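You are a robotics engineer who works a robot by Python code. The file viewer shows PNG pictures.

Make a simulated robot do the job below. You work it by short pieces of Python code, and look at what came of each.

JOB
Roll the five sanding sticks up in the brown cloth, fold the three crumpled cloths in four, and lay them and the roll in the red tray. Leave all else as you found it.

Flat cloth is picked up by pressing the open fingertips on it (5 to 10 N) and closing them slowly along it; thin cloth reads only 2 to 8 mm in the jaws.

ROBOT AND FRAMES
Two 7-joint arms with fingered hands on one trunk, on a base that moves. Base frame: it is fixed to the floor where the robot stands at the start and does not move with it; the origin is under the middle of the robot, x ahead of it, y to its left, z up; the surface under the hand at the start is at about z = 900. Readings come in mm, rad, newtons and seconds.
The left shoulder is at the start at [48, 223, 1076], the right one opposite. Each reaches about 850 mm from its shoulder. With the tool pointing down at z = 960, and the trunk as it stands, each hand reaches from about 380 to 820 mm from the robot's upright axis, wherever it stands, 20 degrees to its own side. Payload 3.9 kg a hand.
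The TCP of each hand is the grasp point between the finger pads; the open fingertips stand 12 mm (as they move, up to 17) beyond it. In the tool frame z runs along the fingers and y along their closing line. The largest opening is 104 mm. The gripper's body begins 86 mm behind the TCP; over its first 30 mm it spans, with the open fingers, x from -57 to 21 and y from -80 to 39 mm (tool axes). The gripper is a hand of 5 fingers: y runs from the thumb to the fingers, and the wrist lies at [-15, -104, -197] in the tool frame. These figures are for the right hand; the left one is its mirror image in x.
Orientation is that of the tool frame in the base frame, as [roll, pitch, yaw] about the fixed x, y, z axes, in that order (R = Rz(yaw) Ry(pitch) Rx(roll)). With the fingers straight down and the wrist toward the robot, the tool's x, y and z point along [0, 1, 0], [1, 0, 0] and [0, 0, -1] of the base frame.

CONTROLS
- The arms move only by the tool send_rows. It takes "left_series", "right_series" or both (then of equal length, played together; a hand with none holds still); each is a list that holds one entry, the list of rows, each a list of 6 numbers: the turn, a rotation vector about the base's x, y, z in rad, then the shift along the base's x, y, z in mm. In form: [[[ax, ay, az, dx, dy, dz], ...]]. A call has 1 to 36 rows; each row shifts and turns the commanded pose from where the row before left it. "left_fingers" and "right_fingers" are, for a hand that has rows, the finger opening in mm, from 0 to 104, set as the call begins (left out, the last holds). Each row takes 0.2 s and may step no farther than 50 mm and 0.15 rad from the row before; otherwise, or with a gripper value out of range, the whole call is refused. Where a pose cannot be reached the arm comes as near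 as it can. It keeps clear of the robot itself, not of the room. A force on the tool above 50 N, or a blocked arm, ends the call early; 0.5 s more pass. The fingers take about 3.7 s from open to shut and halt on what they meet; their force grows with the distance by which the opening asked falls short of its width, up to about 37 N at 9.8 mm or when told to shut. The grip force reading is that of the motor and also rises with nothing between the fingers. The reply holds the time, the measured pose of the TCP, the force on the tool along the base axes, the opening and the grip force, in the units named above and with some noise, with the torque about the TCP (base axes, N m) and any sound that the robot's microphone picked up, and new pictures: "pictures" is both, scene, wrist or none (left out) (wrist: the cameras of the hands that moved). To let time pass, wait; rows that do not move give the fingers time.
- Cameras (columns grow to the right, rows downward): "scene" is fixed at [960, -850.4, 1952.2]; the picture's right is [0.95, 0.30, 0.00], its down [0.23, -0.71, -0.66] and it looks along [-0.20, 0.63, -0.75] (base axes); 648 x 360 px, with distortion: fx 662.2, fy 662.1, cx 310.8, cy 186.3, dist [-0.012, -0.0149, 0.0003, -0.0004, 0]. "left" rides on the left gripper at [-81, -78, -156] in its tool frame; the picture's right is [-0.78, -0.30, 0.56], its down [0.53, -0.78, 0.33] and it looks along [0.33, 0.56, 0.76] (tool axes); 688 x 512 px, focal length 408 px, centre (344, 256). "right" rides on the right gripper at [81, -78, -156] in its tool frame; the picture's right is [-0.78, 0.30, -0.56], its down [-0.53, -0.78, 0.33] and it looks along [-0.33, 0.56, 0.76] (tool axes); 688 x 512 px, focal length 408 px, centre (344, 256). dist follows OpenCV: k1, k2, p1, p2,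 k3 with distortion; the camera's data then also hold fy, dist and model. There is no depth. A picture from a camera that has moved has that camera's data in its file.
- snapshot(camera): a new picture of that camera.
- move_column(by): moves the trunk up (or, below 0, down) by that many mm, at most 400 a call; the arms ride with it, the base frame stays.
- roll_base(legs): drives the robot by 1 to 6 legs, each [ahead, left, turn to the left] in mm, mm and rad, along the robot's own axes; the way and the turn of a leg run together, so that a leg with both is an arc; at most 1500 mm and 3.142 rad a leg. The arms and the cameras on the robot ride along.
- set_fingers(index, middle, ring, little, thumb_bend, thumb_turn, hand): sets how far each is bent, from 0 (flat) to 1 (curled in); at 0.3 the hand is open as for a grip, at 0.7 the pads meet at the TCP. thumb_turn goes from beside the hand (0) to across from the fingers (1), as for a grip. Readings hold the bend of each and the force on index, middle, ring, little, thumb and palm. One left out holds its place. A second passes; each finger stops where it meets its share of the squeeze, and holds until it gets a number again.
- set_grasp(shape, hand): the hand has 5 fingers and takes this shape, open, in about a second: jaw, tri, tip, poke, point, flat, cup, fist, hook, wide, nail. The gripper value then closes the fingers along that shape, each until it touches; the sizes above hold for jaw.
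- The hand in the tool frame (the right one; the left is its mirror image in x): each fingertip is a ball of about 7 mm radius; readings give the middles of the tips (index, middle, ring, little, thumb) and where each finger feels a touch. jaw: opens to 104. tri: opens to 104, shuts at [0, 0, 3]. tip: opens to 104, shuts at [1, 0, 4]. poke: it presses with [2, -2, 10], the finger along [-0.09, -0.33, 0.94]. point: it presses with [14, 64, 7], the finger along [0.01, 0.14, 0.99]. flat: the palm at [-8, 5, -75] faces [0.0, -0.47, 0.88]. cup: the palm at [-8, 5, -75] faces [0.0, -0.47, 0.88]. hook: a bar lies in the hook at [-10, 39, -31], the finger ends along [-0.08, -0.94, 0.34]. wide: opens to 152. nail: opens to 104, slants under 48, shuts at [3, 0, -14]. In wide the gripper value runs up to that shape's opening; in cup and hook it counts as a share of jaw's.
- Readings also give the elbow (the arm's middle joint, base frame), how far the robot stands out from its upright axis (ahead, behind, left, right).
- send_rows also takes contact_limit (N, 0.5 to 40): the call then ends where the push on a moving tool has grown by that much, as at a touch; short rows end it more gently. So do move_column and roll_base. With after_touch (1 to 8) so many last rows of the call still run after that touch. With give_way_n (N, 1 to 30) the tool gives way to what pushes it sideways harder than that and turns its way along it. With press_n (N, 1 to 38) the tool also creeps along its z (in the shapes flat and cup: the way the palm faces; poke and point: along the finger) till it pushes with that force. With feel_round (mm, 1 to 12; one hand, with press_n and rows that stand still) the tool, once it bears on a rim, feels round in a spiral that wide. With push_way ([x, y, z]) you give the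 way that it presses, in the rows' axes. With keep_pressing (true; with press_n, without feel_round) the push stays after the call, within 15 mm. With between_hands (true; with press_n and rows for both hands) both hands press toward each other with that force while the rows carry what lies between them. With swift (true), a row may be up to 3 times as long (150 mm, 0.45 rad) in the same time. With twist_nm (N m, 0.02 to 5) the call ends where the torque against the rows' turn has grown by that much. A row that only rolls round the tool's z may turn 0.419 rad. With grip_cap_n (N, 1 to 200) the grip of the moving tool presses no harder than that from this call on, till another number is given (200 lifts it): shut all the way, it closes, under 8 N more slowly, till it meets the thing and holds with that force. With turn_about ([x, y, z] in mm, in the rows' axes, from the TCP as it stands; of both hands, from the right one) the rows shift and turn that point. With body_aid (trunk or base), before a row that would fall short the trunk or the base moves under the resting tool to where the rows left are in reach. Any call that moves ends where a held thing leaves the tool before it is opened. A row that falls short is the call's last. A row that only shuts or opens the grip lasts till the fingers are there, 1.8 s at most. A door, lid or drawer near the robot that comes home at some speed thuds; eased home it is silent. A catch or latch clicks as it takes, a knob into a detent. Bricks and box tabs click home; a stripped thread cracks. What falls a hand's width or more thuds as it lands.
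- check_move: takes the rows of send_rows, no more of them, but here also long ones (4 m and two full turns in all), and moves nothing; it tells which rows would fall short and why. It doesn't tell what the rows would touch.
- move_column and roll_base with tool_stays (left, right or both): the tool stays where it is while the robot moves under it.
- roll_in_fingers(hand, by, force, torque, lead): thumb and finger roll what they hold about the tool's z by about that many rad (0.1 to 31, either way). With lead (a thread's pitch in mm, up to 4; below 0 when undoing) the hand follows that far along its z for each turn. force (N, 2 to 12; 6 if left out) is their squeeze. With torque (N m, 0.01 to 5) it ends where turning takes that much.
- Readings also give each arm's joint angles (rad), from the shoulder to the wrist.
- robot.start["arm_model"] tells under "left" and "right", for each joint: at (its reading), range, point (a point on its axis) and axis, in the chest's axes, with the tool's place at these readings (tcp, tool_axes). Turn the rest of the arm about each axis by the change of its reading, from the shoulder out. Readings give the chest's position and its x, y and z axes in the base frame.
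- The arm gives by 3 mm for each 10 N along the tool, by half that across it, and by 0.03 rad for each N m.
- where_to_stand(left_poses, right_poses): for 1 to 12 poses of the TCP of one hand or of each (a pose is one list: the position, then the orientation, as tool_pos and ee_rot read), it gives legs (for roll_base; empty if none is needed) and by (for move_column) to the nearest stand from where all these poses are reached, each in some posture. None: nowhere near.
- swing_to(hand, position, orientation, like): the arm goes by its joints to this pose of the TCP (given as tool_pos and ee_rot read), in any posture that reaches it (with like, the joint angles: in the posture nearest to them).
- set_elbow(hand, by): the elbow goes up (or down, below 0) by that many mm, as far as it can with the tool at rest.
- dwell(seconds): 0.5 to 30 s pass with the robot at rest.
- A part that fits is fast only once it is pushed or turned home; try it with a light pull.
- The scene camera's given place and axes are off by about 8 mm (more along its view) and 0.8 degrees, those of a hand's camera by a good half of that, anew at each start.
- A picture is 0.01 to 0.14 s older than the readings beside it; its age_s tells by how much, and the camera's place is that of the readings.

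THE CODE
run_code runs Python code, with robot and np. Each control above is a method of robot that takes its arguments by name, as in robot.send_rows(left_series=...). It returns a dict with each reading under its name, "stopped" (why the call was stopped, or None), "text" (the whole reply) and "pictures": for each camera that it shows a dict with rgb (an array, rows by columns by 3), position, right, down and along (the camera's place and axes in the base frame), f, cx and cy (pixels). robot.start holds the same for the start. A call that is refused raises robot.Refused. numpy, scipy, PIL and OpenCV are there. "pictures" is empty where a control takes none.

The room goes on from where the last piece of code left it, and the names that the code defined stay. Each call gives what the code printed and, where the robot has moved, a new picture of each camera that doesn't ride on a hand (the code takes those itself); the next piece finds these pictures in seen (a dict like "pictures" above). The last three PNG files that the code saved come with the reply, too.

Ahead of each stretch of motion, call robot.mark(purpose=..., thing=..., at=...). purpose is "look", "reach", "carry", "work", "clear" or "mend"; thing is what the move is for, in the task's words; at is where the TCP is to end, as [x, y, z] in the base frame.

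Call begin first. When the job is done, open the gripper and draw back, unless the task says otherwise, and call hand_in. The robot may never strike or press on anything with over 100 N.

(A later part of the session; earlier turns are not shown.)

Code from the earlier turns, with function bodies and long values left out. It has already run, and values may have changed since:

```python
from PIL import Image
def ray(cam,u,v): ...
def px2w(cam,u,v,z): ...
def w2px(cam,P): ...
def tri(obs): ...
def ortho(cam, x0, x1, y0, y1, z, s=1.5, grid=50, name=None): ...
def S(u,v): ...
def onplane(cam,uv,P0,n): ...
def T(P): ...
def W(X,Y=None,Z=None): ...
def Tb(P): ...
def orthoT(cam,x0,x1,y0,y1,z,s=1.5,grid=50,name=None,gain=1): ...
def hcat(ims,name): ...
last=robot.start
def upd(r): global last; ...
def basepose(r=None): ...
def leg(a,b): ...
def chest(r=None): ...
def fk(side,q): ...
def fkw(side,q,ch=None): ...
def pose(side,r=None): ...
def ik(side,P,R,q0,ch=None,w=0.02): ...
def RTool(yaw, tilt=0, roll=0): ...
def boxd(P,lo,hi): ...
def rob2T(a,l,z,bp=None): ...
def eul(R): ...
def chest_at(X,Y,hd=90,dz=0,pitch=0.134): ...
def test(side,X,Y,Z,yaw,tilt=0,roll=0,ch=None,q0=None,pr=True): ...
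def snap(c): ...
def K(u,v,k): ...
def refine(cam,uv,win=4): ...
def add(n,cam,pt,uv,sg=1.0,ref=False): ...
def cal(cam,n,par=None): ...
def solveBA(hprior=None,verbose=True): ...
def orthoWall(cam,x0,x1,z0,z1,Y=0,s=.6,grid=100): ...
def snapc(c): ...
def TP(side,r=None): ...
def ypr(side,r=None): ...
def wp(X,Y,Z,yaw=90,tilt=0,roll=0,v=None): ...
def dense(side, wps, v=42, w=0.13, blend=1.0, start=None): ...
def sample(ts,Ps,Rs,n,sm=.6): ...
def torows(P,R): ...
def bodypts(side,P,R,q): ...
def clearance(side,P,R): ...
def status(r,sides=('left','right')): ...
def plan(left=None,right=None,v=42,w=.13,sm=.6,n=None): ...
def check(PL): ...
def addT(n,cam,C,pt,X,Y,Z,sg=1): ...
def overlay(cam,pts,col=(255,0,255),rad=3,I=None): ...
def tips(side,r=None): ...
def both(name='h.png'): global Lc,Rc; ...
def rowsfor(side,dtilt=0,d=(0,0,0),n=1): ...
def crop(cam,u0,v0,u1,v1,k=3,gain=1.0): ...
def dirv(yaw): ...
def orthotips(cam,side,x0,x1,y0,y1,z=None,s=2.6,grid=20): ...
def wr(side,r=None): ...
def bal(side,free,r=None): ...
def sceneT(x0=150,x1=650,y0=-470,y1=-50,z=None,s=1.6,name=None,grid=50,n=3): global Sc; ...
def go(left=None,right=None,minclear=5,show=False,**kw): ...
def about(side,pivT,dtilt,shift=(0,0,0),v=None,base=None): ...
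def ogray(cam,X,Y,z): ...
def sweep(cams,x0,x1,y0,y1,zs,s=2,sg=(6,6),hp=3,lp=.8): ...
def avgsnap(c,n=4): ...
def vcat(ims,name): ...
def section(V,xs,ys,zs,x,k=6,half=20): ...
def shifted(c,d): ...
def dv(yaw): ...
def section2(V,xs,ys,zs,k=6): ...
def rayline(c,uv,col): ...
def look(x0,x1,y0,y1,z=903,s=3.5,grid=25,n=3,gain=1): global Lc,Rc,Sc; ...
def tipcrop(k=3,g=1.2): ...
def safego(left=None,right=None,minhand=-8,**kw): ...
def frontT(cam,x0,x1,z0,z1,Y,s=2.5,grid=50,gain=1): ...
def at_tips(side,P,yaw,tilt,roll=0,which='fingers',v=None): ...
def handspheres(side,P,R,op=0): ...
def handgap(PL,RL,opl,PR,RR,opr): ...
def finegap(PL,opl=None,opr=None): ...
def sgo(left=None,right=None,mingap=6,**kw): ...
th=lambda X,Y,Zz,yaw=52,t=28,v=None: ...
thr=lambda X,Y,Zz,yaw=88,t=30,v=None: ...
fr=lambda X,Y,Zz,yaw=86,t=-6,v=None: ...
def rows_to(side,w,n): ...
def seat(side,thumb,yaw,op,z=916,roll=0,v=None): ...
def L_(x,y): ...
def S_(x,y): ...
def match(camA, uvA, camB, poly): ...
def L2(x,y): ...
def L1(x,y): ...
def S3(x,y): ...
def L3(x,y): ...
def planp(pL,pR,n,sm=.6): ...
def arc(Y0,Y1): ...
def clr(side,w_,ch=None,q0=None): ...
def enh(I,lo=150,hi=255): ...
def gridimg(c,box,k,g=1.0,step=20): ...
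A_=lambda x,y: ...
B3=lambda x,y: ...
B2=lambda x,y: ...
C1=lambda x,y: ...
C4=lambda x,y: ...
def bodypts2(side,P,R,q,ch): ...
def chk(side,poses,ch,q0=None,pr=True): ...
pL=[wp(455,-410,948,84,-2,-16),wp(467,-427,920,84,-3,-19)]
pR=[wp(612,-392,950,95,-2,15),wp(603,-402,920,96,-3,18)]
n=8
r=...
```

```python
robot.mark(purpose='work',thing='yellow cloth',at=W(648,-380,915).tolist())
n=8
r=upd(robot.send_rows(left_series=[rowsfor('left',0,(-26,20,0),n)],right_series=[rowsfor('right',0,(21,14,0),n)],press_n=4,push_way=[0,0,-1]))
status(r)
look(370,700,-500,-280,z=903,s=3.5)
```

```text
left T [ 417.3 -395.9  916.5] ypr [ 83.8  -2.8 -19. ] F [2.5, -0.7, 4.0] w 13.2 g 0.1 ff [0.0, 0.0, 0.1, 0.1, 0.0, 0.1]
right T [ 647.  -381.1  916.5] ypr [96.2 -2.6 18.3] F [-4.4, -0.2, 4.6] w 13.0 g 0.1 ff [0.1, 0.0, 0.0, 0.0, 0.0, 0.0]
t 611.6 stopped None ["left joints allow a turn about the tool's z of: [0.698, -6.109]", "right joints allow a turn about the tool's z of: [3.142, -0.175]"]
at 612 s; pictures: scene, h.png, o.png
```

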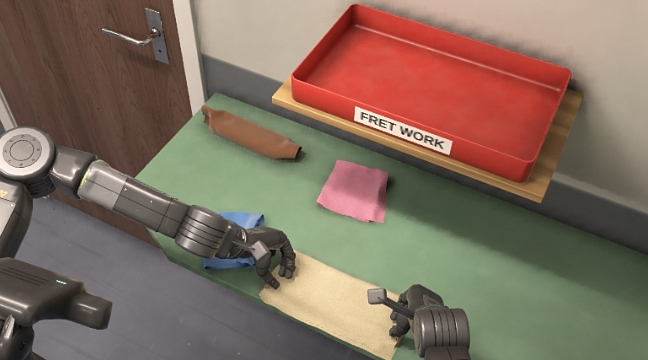

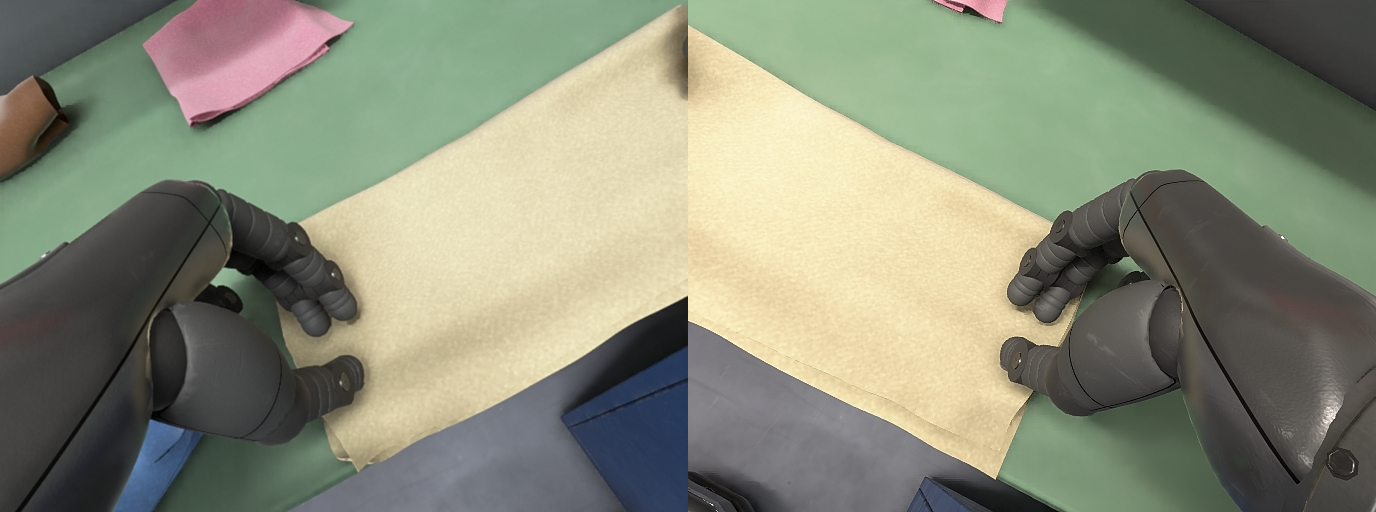

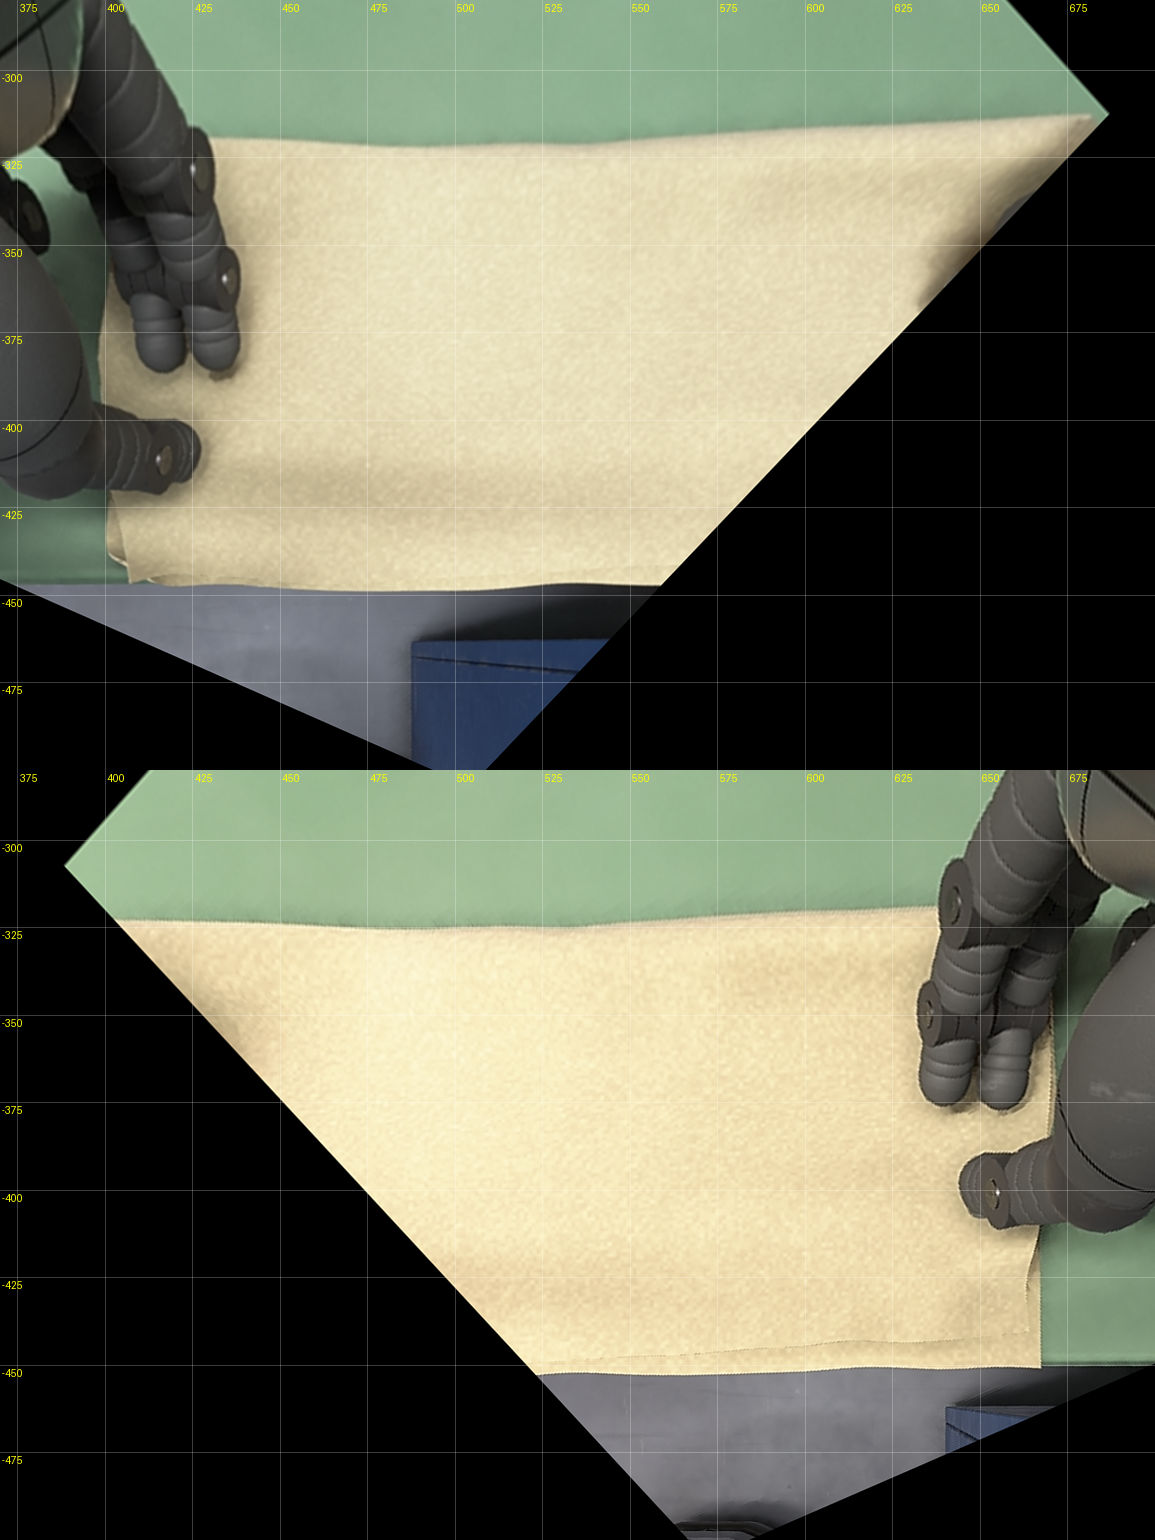

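```python
print(last['right_joint angles'], last['left_joint angles'])
Lw=[wp(400,-400,965,80,0,-14),wp(270,-450,1020,55,12,0)]
Rw=[wp(640,-381,960,80,0,12),wp(560,-381,965,20,1.5,2),wp(534,-381,940,0,1.5,0),wp(534,-381,920,0,1.5,0,v=15)]
go(left=Lw,right=Rw,dry=True)
```

```text
[2.192, 1.255, -2.087, 1.838, -1.454, 0.82, -2.592] [1.998, 0.305, -1.84, 1.813, -1.96, 0.981, -1.424]
left rows 17 near {} ikerr 0.0 q [ 2.28  0.84 -1.81  2.24 -1.83  0.91 -2.15]
right rows 17 near {'wallbox': (36, 'elbow', 1)} ikerr 0.0 q [ 2.13  0.37 -2.08  1.58 -1.48  1.84 -0.52]
hands apart (73, 'cam', 'cam', 4)
every row is in reach
left fingertips at the last pose, as now bent (base frame): [[569.0, -238.0, 1016.0], [558.0, -225.0, 1016.0], [522.0, -237.0, 1069.0], [512.0, -231.0, 1076.0], [542.0, -252.0, 1011.0]]
right fingertips at the last pose, as now bent (base frame): [[843.0, -219.0, 913.0], [840.0, -235.0, 914.0], [815.0, -248.0, 972.0], [812.0, -259.0, 979.0], [813.0, -222.0, 914.0]]
at 612 s; pictures: scene
```

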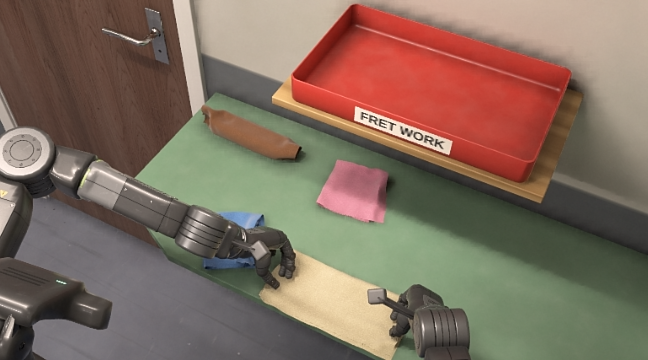

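```python
robot.mark(purpose='clear',thing='yellow cloth',at=W(647,-381,935).tolist())
r=sgo(left=[wp(417,-396,935,84,-2.5,-19)],right=[wp(647,-381,935,96,-2.5,18)],v=18,sm=.3,quiet=True)
robot.mark(purpose='reach',thing='yellow cloth',at=W(534,-381,916).tolist())
Lw=[wp(400,-400,968,80,0,-14),wp(270,-450,1020,55,12,0)]
Rw=[wp(632,-381,962,78,0,12),wp(560,-381,962,20,1.5,2),wp(534,-381,942,0,1.5,0),wp(534,-381,921,0,1.5,0,v=15)]
r=sgo(left=Lw,right=Rw,rf=60)
look(370,700,-500,-280,z=903,s=3.2)
print(Tb(tips('right')).round(1))
```

```text
left T [ 270.4 -450.  1019.5] ypr [55.4 12.1  0. ] F [-0.9, 0.5, -1.1] w 13.3 g 0.0 ff [0.0, 0.0, 0.1, 0.0, 0.0, 0.0]
right T [ 534.7 -380.8  920.9] ypr [-0.1  1.7 -0.2] F [0.1, 0.0, 0.0] w 59.2 g 0.1 ff [0.0, 0.1, 0.1, 0.1, 0.0, 0.0]
t 617.2 stopped None ["left joints allow a turn about the tool's z of: [0.349, -5.76]", "right joints allow a turn about the tool's z of: [3.84, -2.269]"]
[[ 571.4 -371.9  917.2]
 [ 572.1 -389.8  918.1]
 [ 526.6 -405.8  975.6]
 [ 524.8 -417.7  982.9]
 [ 496.3 -380.3  916.7]]
at 617 s; pictures: scene, h.png, o.png
```

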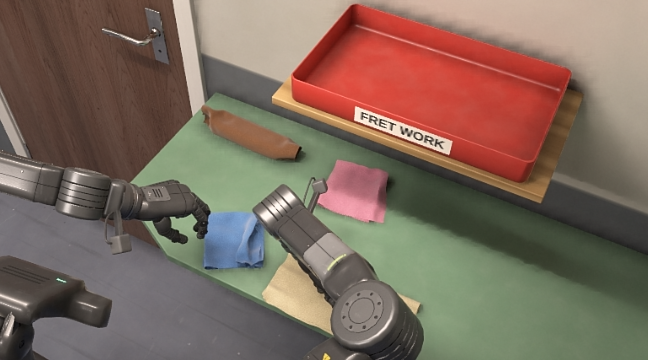

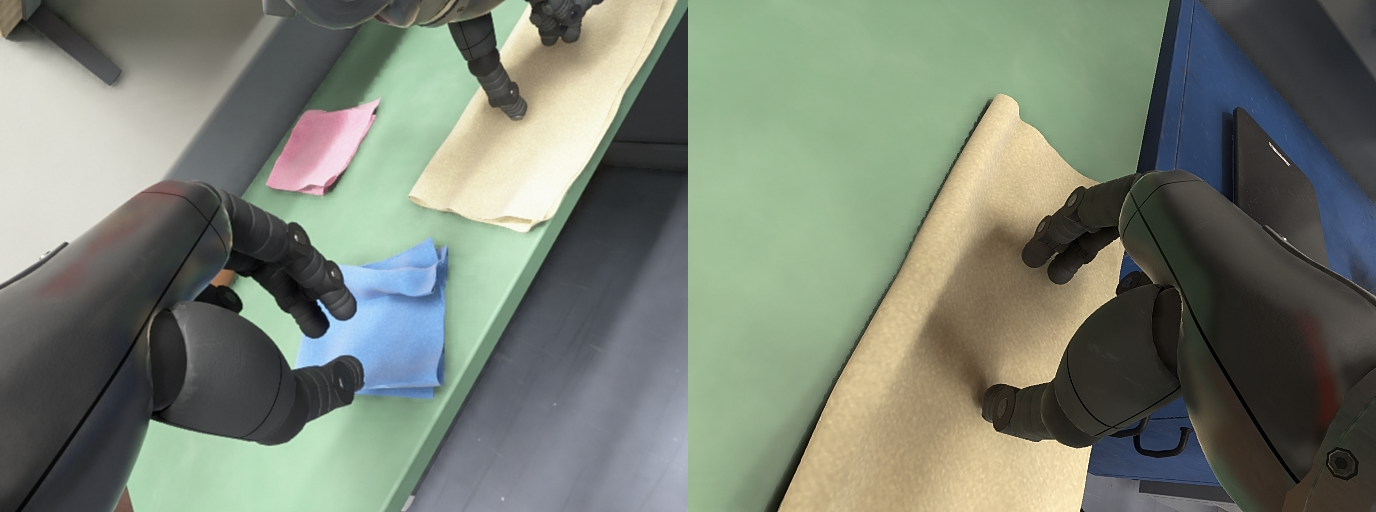

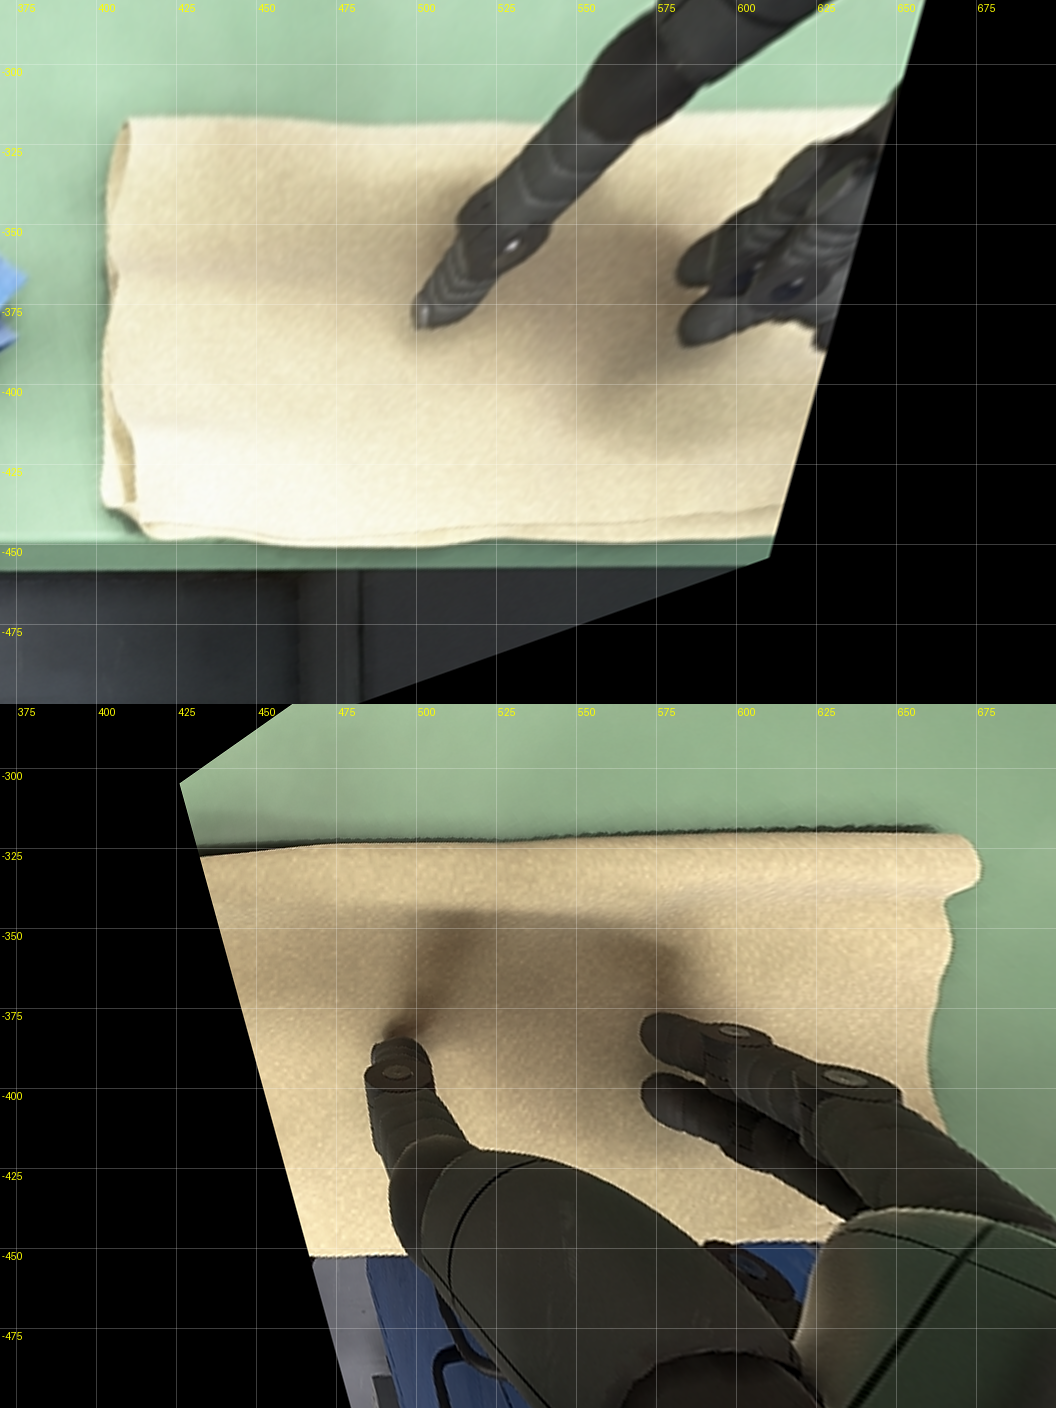

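```python
robot.mark(purpose='work',thing='yellow cloth',at=W(534,-381,914).tolist())
Z=[[0.]*6]
r=upd(robot.send_rows(right_series=[Z*5],press_n=9,push_way=[0,0,-1])); status(r,['right']); print(Tb(tips('right')).round(1))
r=upd(robot.send_rows(right_series=[Z*14],right_fingers=0,grip_cap_n=25,press_n=9,push_way=[0,0,-1])); status(r,['right']); print(Tb(tips('right')).round(1))
look(370,700,-500,-280,z=903,s=3.2)
```

```text
right T [ 534.6 -380.5  912.2] ypr [-0.1  1.2  0. ] F [0.8, -0.4, 8.9] w 59.1 g 0.0 ff [0.1, 0.0, 0.0, 0.0, 0.0, 0.1]
t 618.7 stopped None ["right joints allow a turn about the tool's z of: [3.84, -2.269]"]
[[ 571.2 -371.6  908.2]
 [ 571.9 -389.5  909.1]
 [ 526.9 -405.6  966.9]
 [ 525.2 -417.6  974.2]
 [ 496.6 -381.6  908.4]]
right T [ 534.  -380.1  912.3] ypr [-0.1  1.7  0. ] F [-0.1, 1.2, 8.5] w 0.0 g 25.3 ff [0.0, 0.1, 0.0, 0.1, 0.0, 0.1]
t 624.2 stopped None ["right joints allow a turn about the tool's z of: [3.84, -2.269]"]
[[ 533.5 -369.8  909.1]
 [ 535.  -388.9  907.9]
 [ 527.2 -404.6  977.6]
 [ 525.5 -417.8  983.1]
 [ 520.7 -380.9  909.6]]
at 624 s; pictures: scene, h.png, o.png
```

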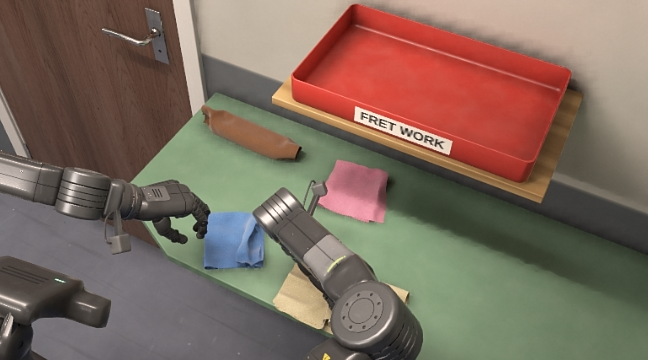

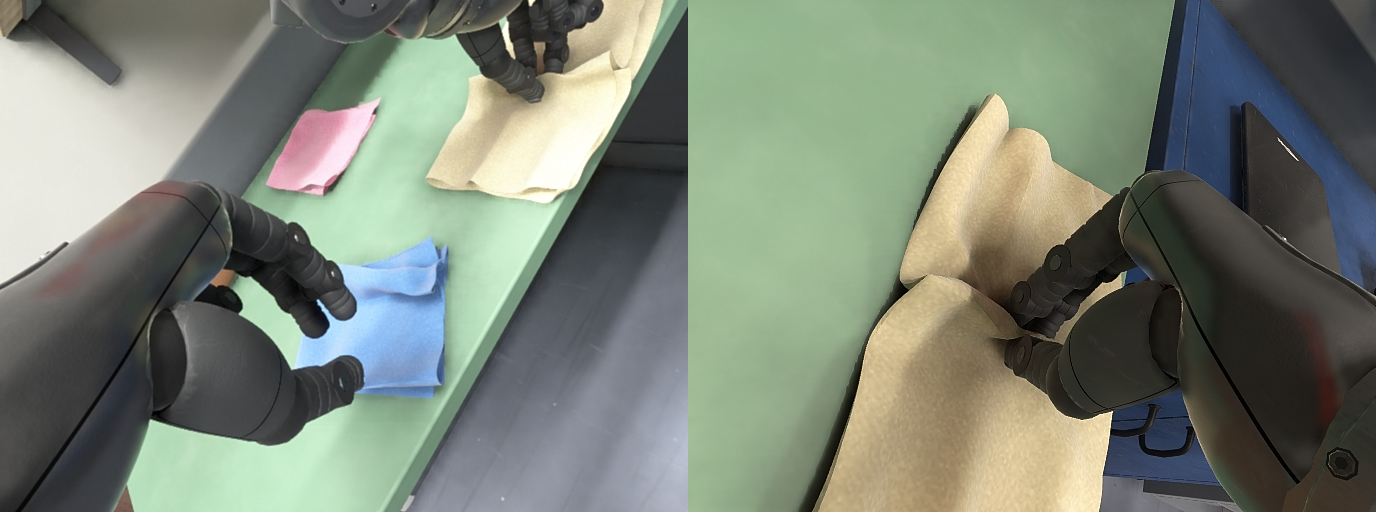

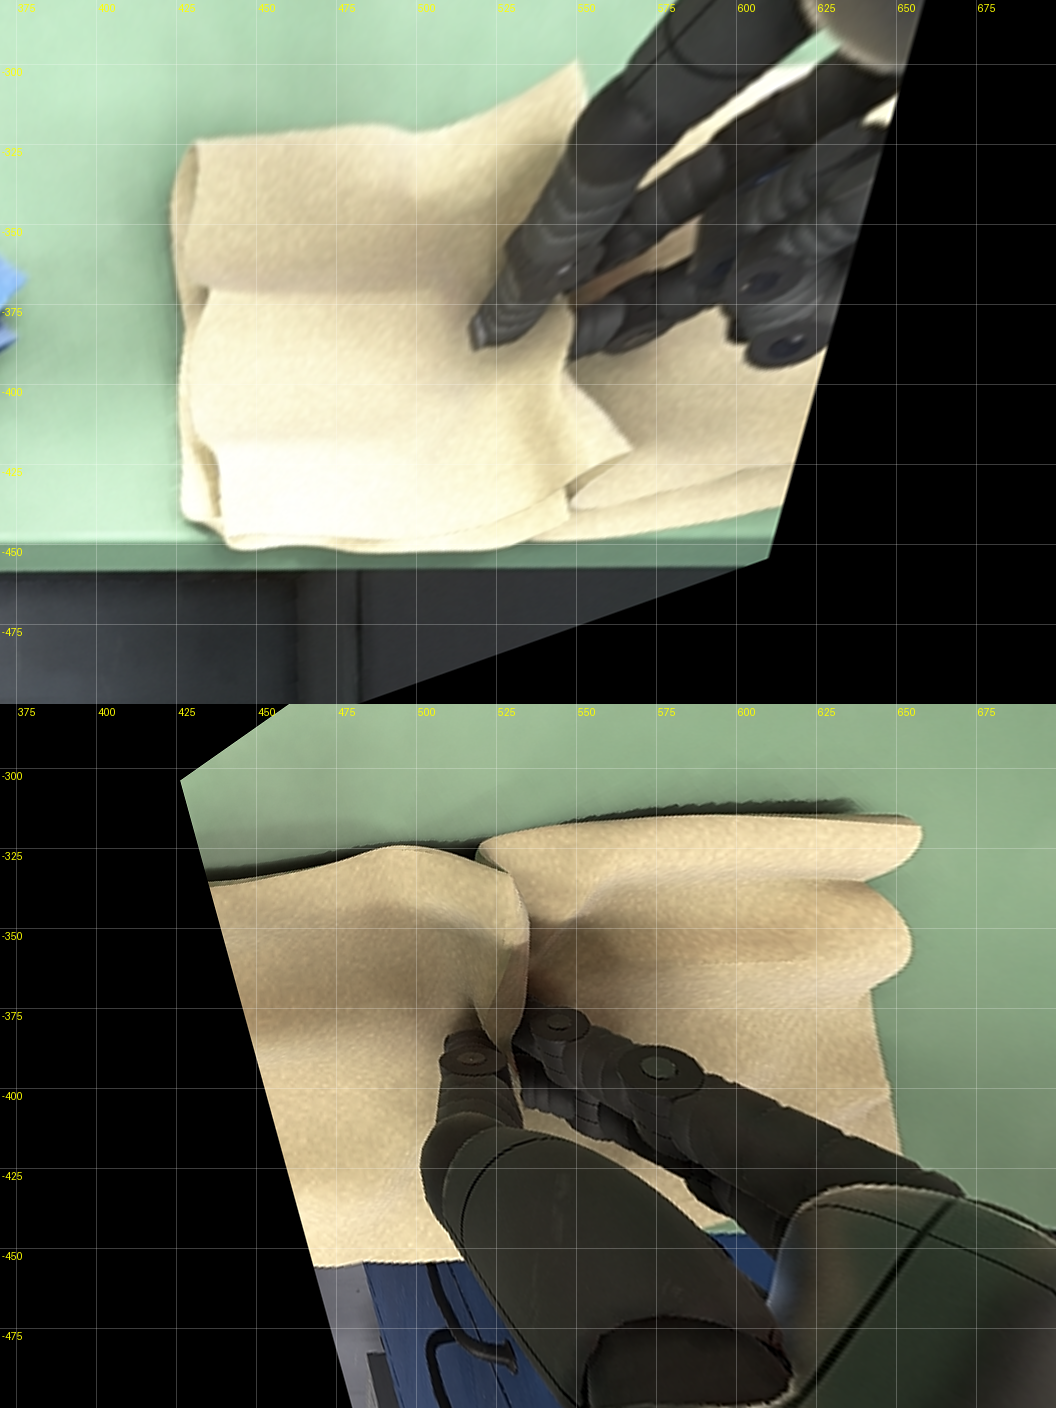

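```python
Lc=cal(avgsnap('left',8),'left'); Rc=cal(avgsnap('right',8),'right')
a=Image.fromarray(Lc['rgb']).crop((440,0,688,200)).resize((248*5,200*5),Image.LANCZOS); a.save('a.png')
b=Image.fromarray(Rc['rgb']).crop((190,220,430,400)).resize((240*5,180*5),Image.LANCZOS); b.save('b.png')
```

```text
at 624 s; pictures: a.png, b.png
```

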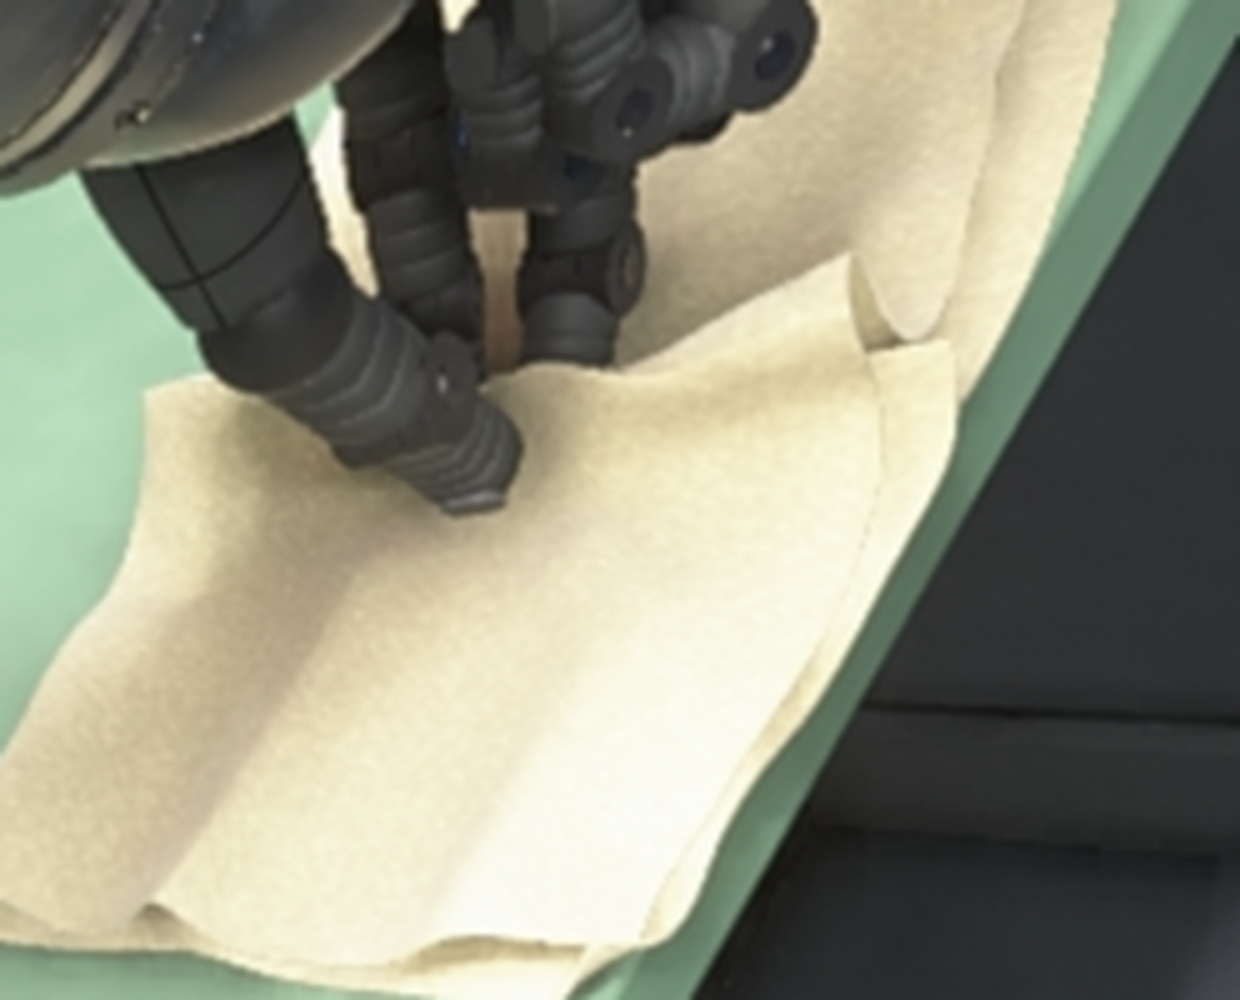

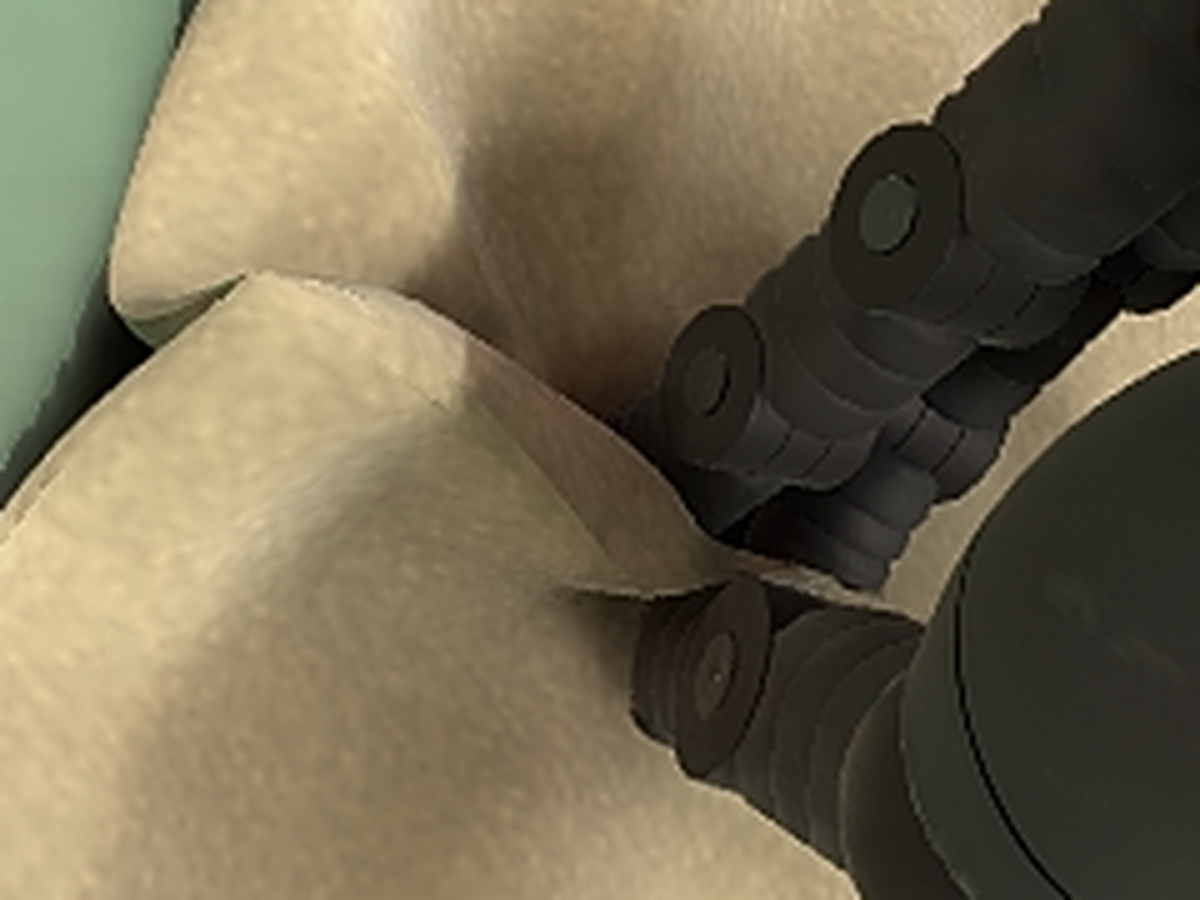

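```python
robot.mark(purpose='work',thing='yellow cloth',at=W(530,-381,1060).tolist())
r=sgo(right=[wp(532,-380,945,0,1.5,0)],v=8,sm=.4)
print(Tb(tips('right')).round(1))
Lc=cal(avgsnap('left',4),'left'); Rc=cal(avgsnap('right',4),'right')
a=Image.fromarray(Lc['rgb']).crop((400,0,688,230)).resize((288*4,230*4),Image.LANCZOS); a.save('a.png')
Image.fromarray(Rc['rgb']).save('b.png')
```

```text
right T [ 533.1 -380.1  940. ] ypr [-0.1  1.8 -0.2] F [0.3, 0.2, 0.1] w 0.0 g 25.0 ff [0.0, 0.1, 0.0, 0.1, 0.1, 0.1]
t 625.8 stopped None ["right joints allow a turn about the tool's z of: [3.84, -2.269]"]
[[ 532.6 -369.9  936.7]
 [ 534.1 -389.   935.7]
 [ 526.2 -404.4 1005.4]
 [ 524.4 -417.5 1010.9]
 [ 519.9 -380.9  937.3]]
at 626 s; pictures: scene, a.png, b.png
```

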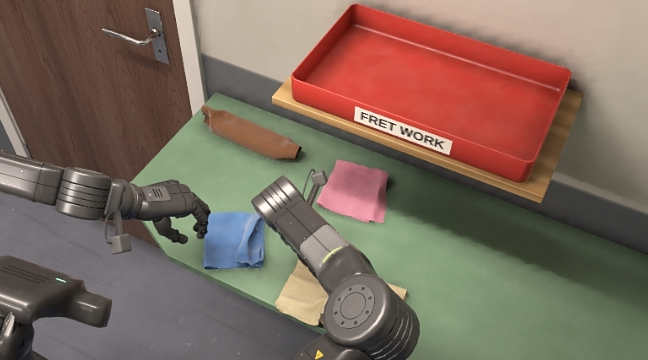

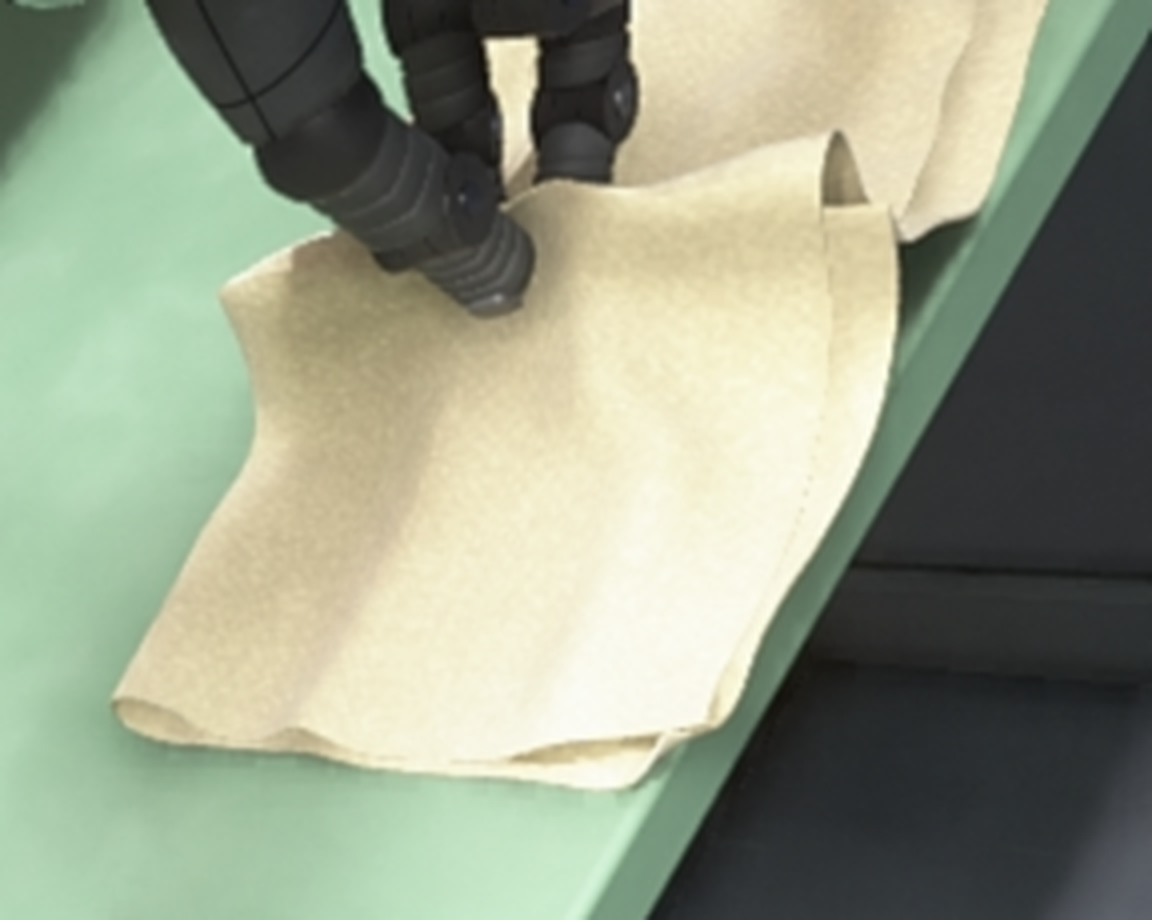

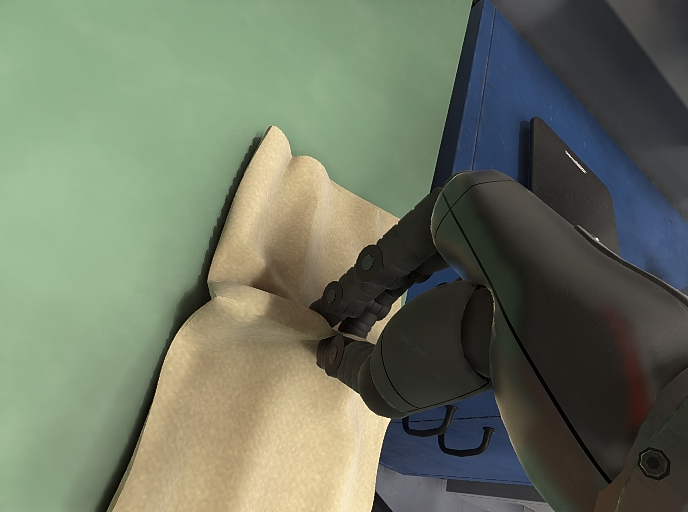

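```python
r=sgo(right=[wp(533,-380,1000,0,1.5,0),wp(533,-380,1062,0,1.5,0)],v=16,sm=.5)
print(Tb(tips('right')).round(1))
both()
sceneT(300,750,-560,-200,z=980,s=2.2,name='s.png')
```

```text
right T [ 533.  -380.2 1062.7] ypr [-0.   1.2 -0.1] F [0.0, -0.2, -0.5] w 0.0 g 25.1 ff [0.1, 0.1, 0.1, 0.1, 0.1, 0.1]
t 628.2 stopped None ["right joints allow a turn about the tool's z of: [0.698, -2.269]"]
[[ 532.4 -369.9 1059.5]
 [ 534.  -389.  1058.3]
 [ 526.8 -404.5 1128.1]
 [ 525.2 -417.7 1133.6]
 [ 519.7 -381.  1060.1]]
at 628 s; pictures: scene, h.png, s.png
```

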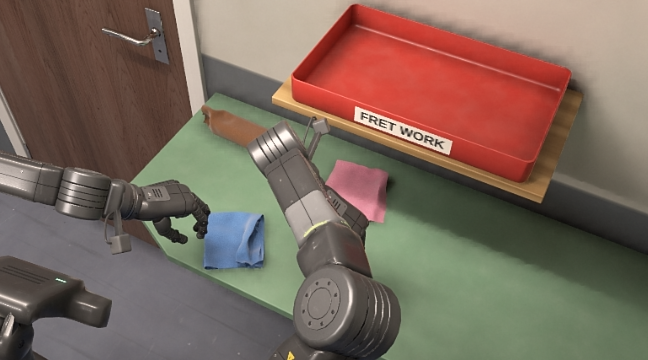

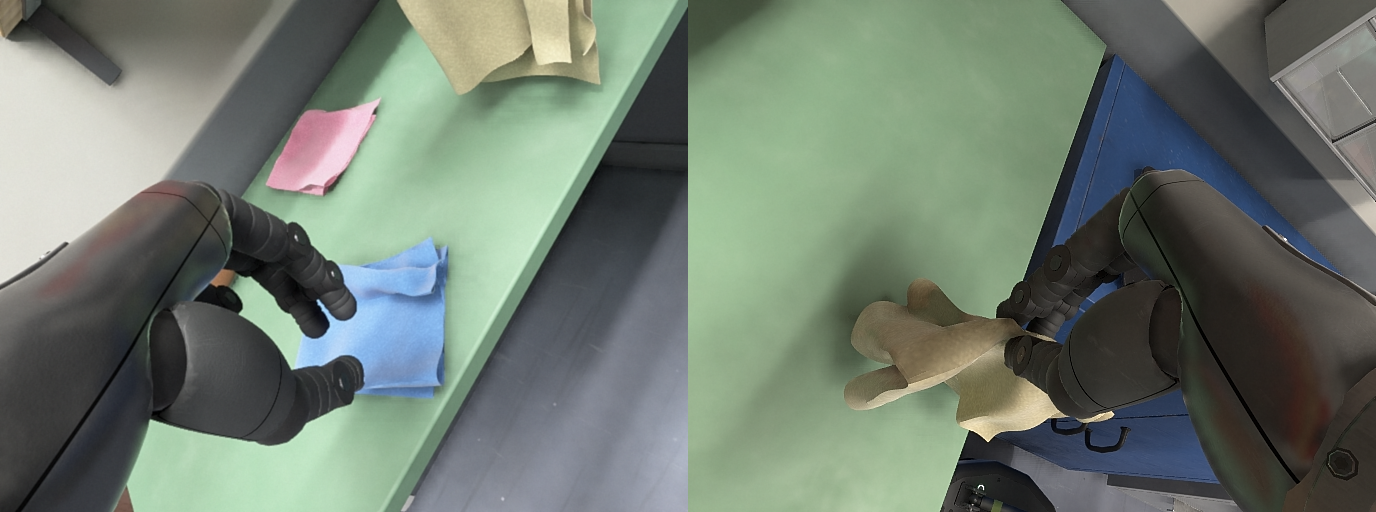

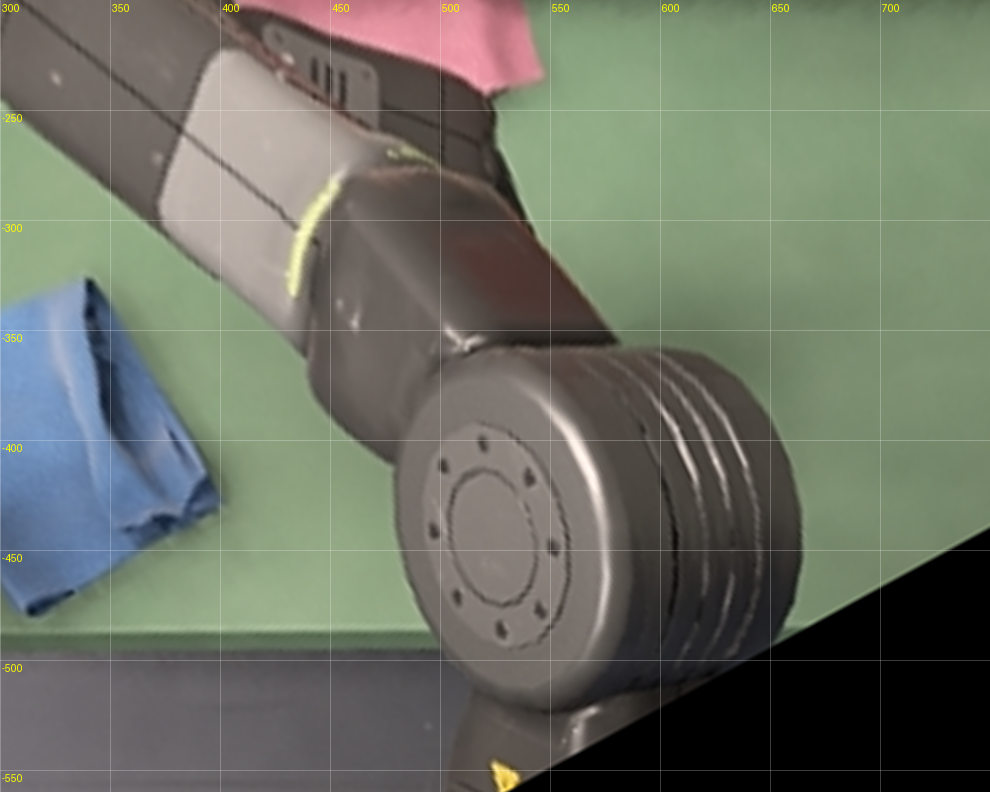

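```python
status(last,['right'])
Rw=[wp(533,-430,1072,45,0,0),wp(530,-475,1078,88,0,0)]
go(right=Rw,dry=True)
```

```text
right T [ 533.  -380.2 1062.7] ypr [-0.   1.2 -0.1] F [0.0, -0.2, -0.5] w 0.0 g 25.1 ff [0.1, 0.1, 0.1, 0.1, 0.1, 0.1]
t 628.2 stopped None ["right joints allow a turn about the tool's z of: [0.698, -2.269]"]
right rows 14 near {'shelf': (8, 'cam', 1), 'trayF': (10, 'cam', 1)} ikerr 0.0 q [ 2.64  0.93 -1.92  2.18 -1.5   1.4  -1.9 ]
hands apart (125, 'cam', 'cam', 11)
every row is in reach
right fingertips at the last pose, as now bent (base frame): [[794.0, -316.0, 1075.0], [813.0, -318.0, 1074.0], [827.0, -327.0, 1143.0], [839.0, -331.0, 1149.0], [802.0, -330.0, 1076.0]]
at 628 s; pictures: scene
```

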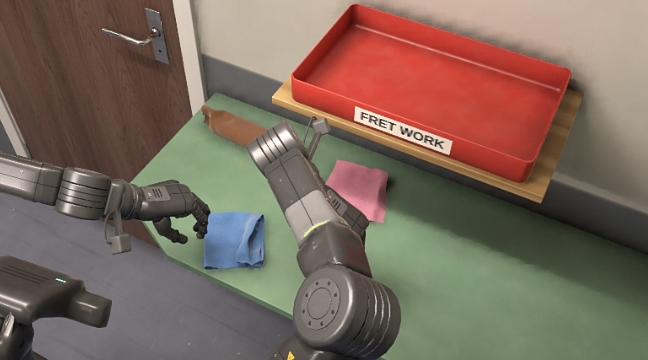

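```python
robot.mark(purpose='carry',thing='yellow cloth',at=W(530,-475,1078).tolist())
r=sgo(right=[wp(533,-430,1070,42,0,0),wp(530,-475,1078,88,0,0)],w=.11)
robot.dwell(seconds=0.5) if False else None
Lc=cal(avgsnap('left',4),'left'); Rc=cal(avgsnap('right',4),'right')
hcat([Image.fromarray(Lc['rgb']),Image.fromarray(Rc['rgb'])],'h.png')
sceneT(350,750,-640,-330,z=1000,s=2.6,name='s.png')
```

```text
right T [ 530.3 -475.8 1077.9] ypr [88.3 -0.  -0. ] F [-0.1, 0.3, -0.1] w 0.0 g 24.8 ff [0.1, 0.1, 0.0, 0.0, 0.1, 0.0]
t 632.2 stopped None ["right joints allow a turn about the tool's z of: [5.061, -0.873]"]
at 633 s; pictures: scene, h.png, s.png
```

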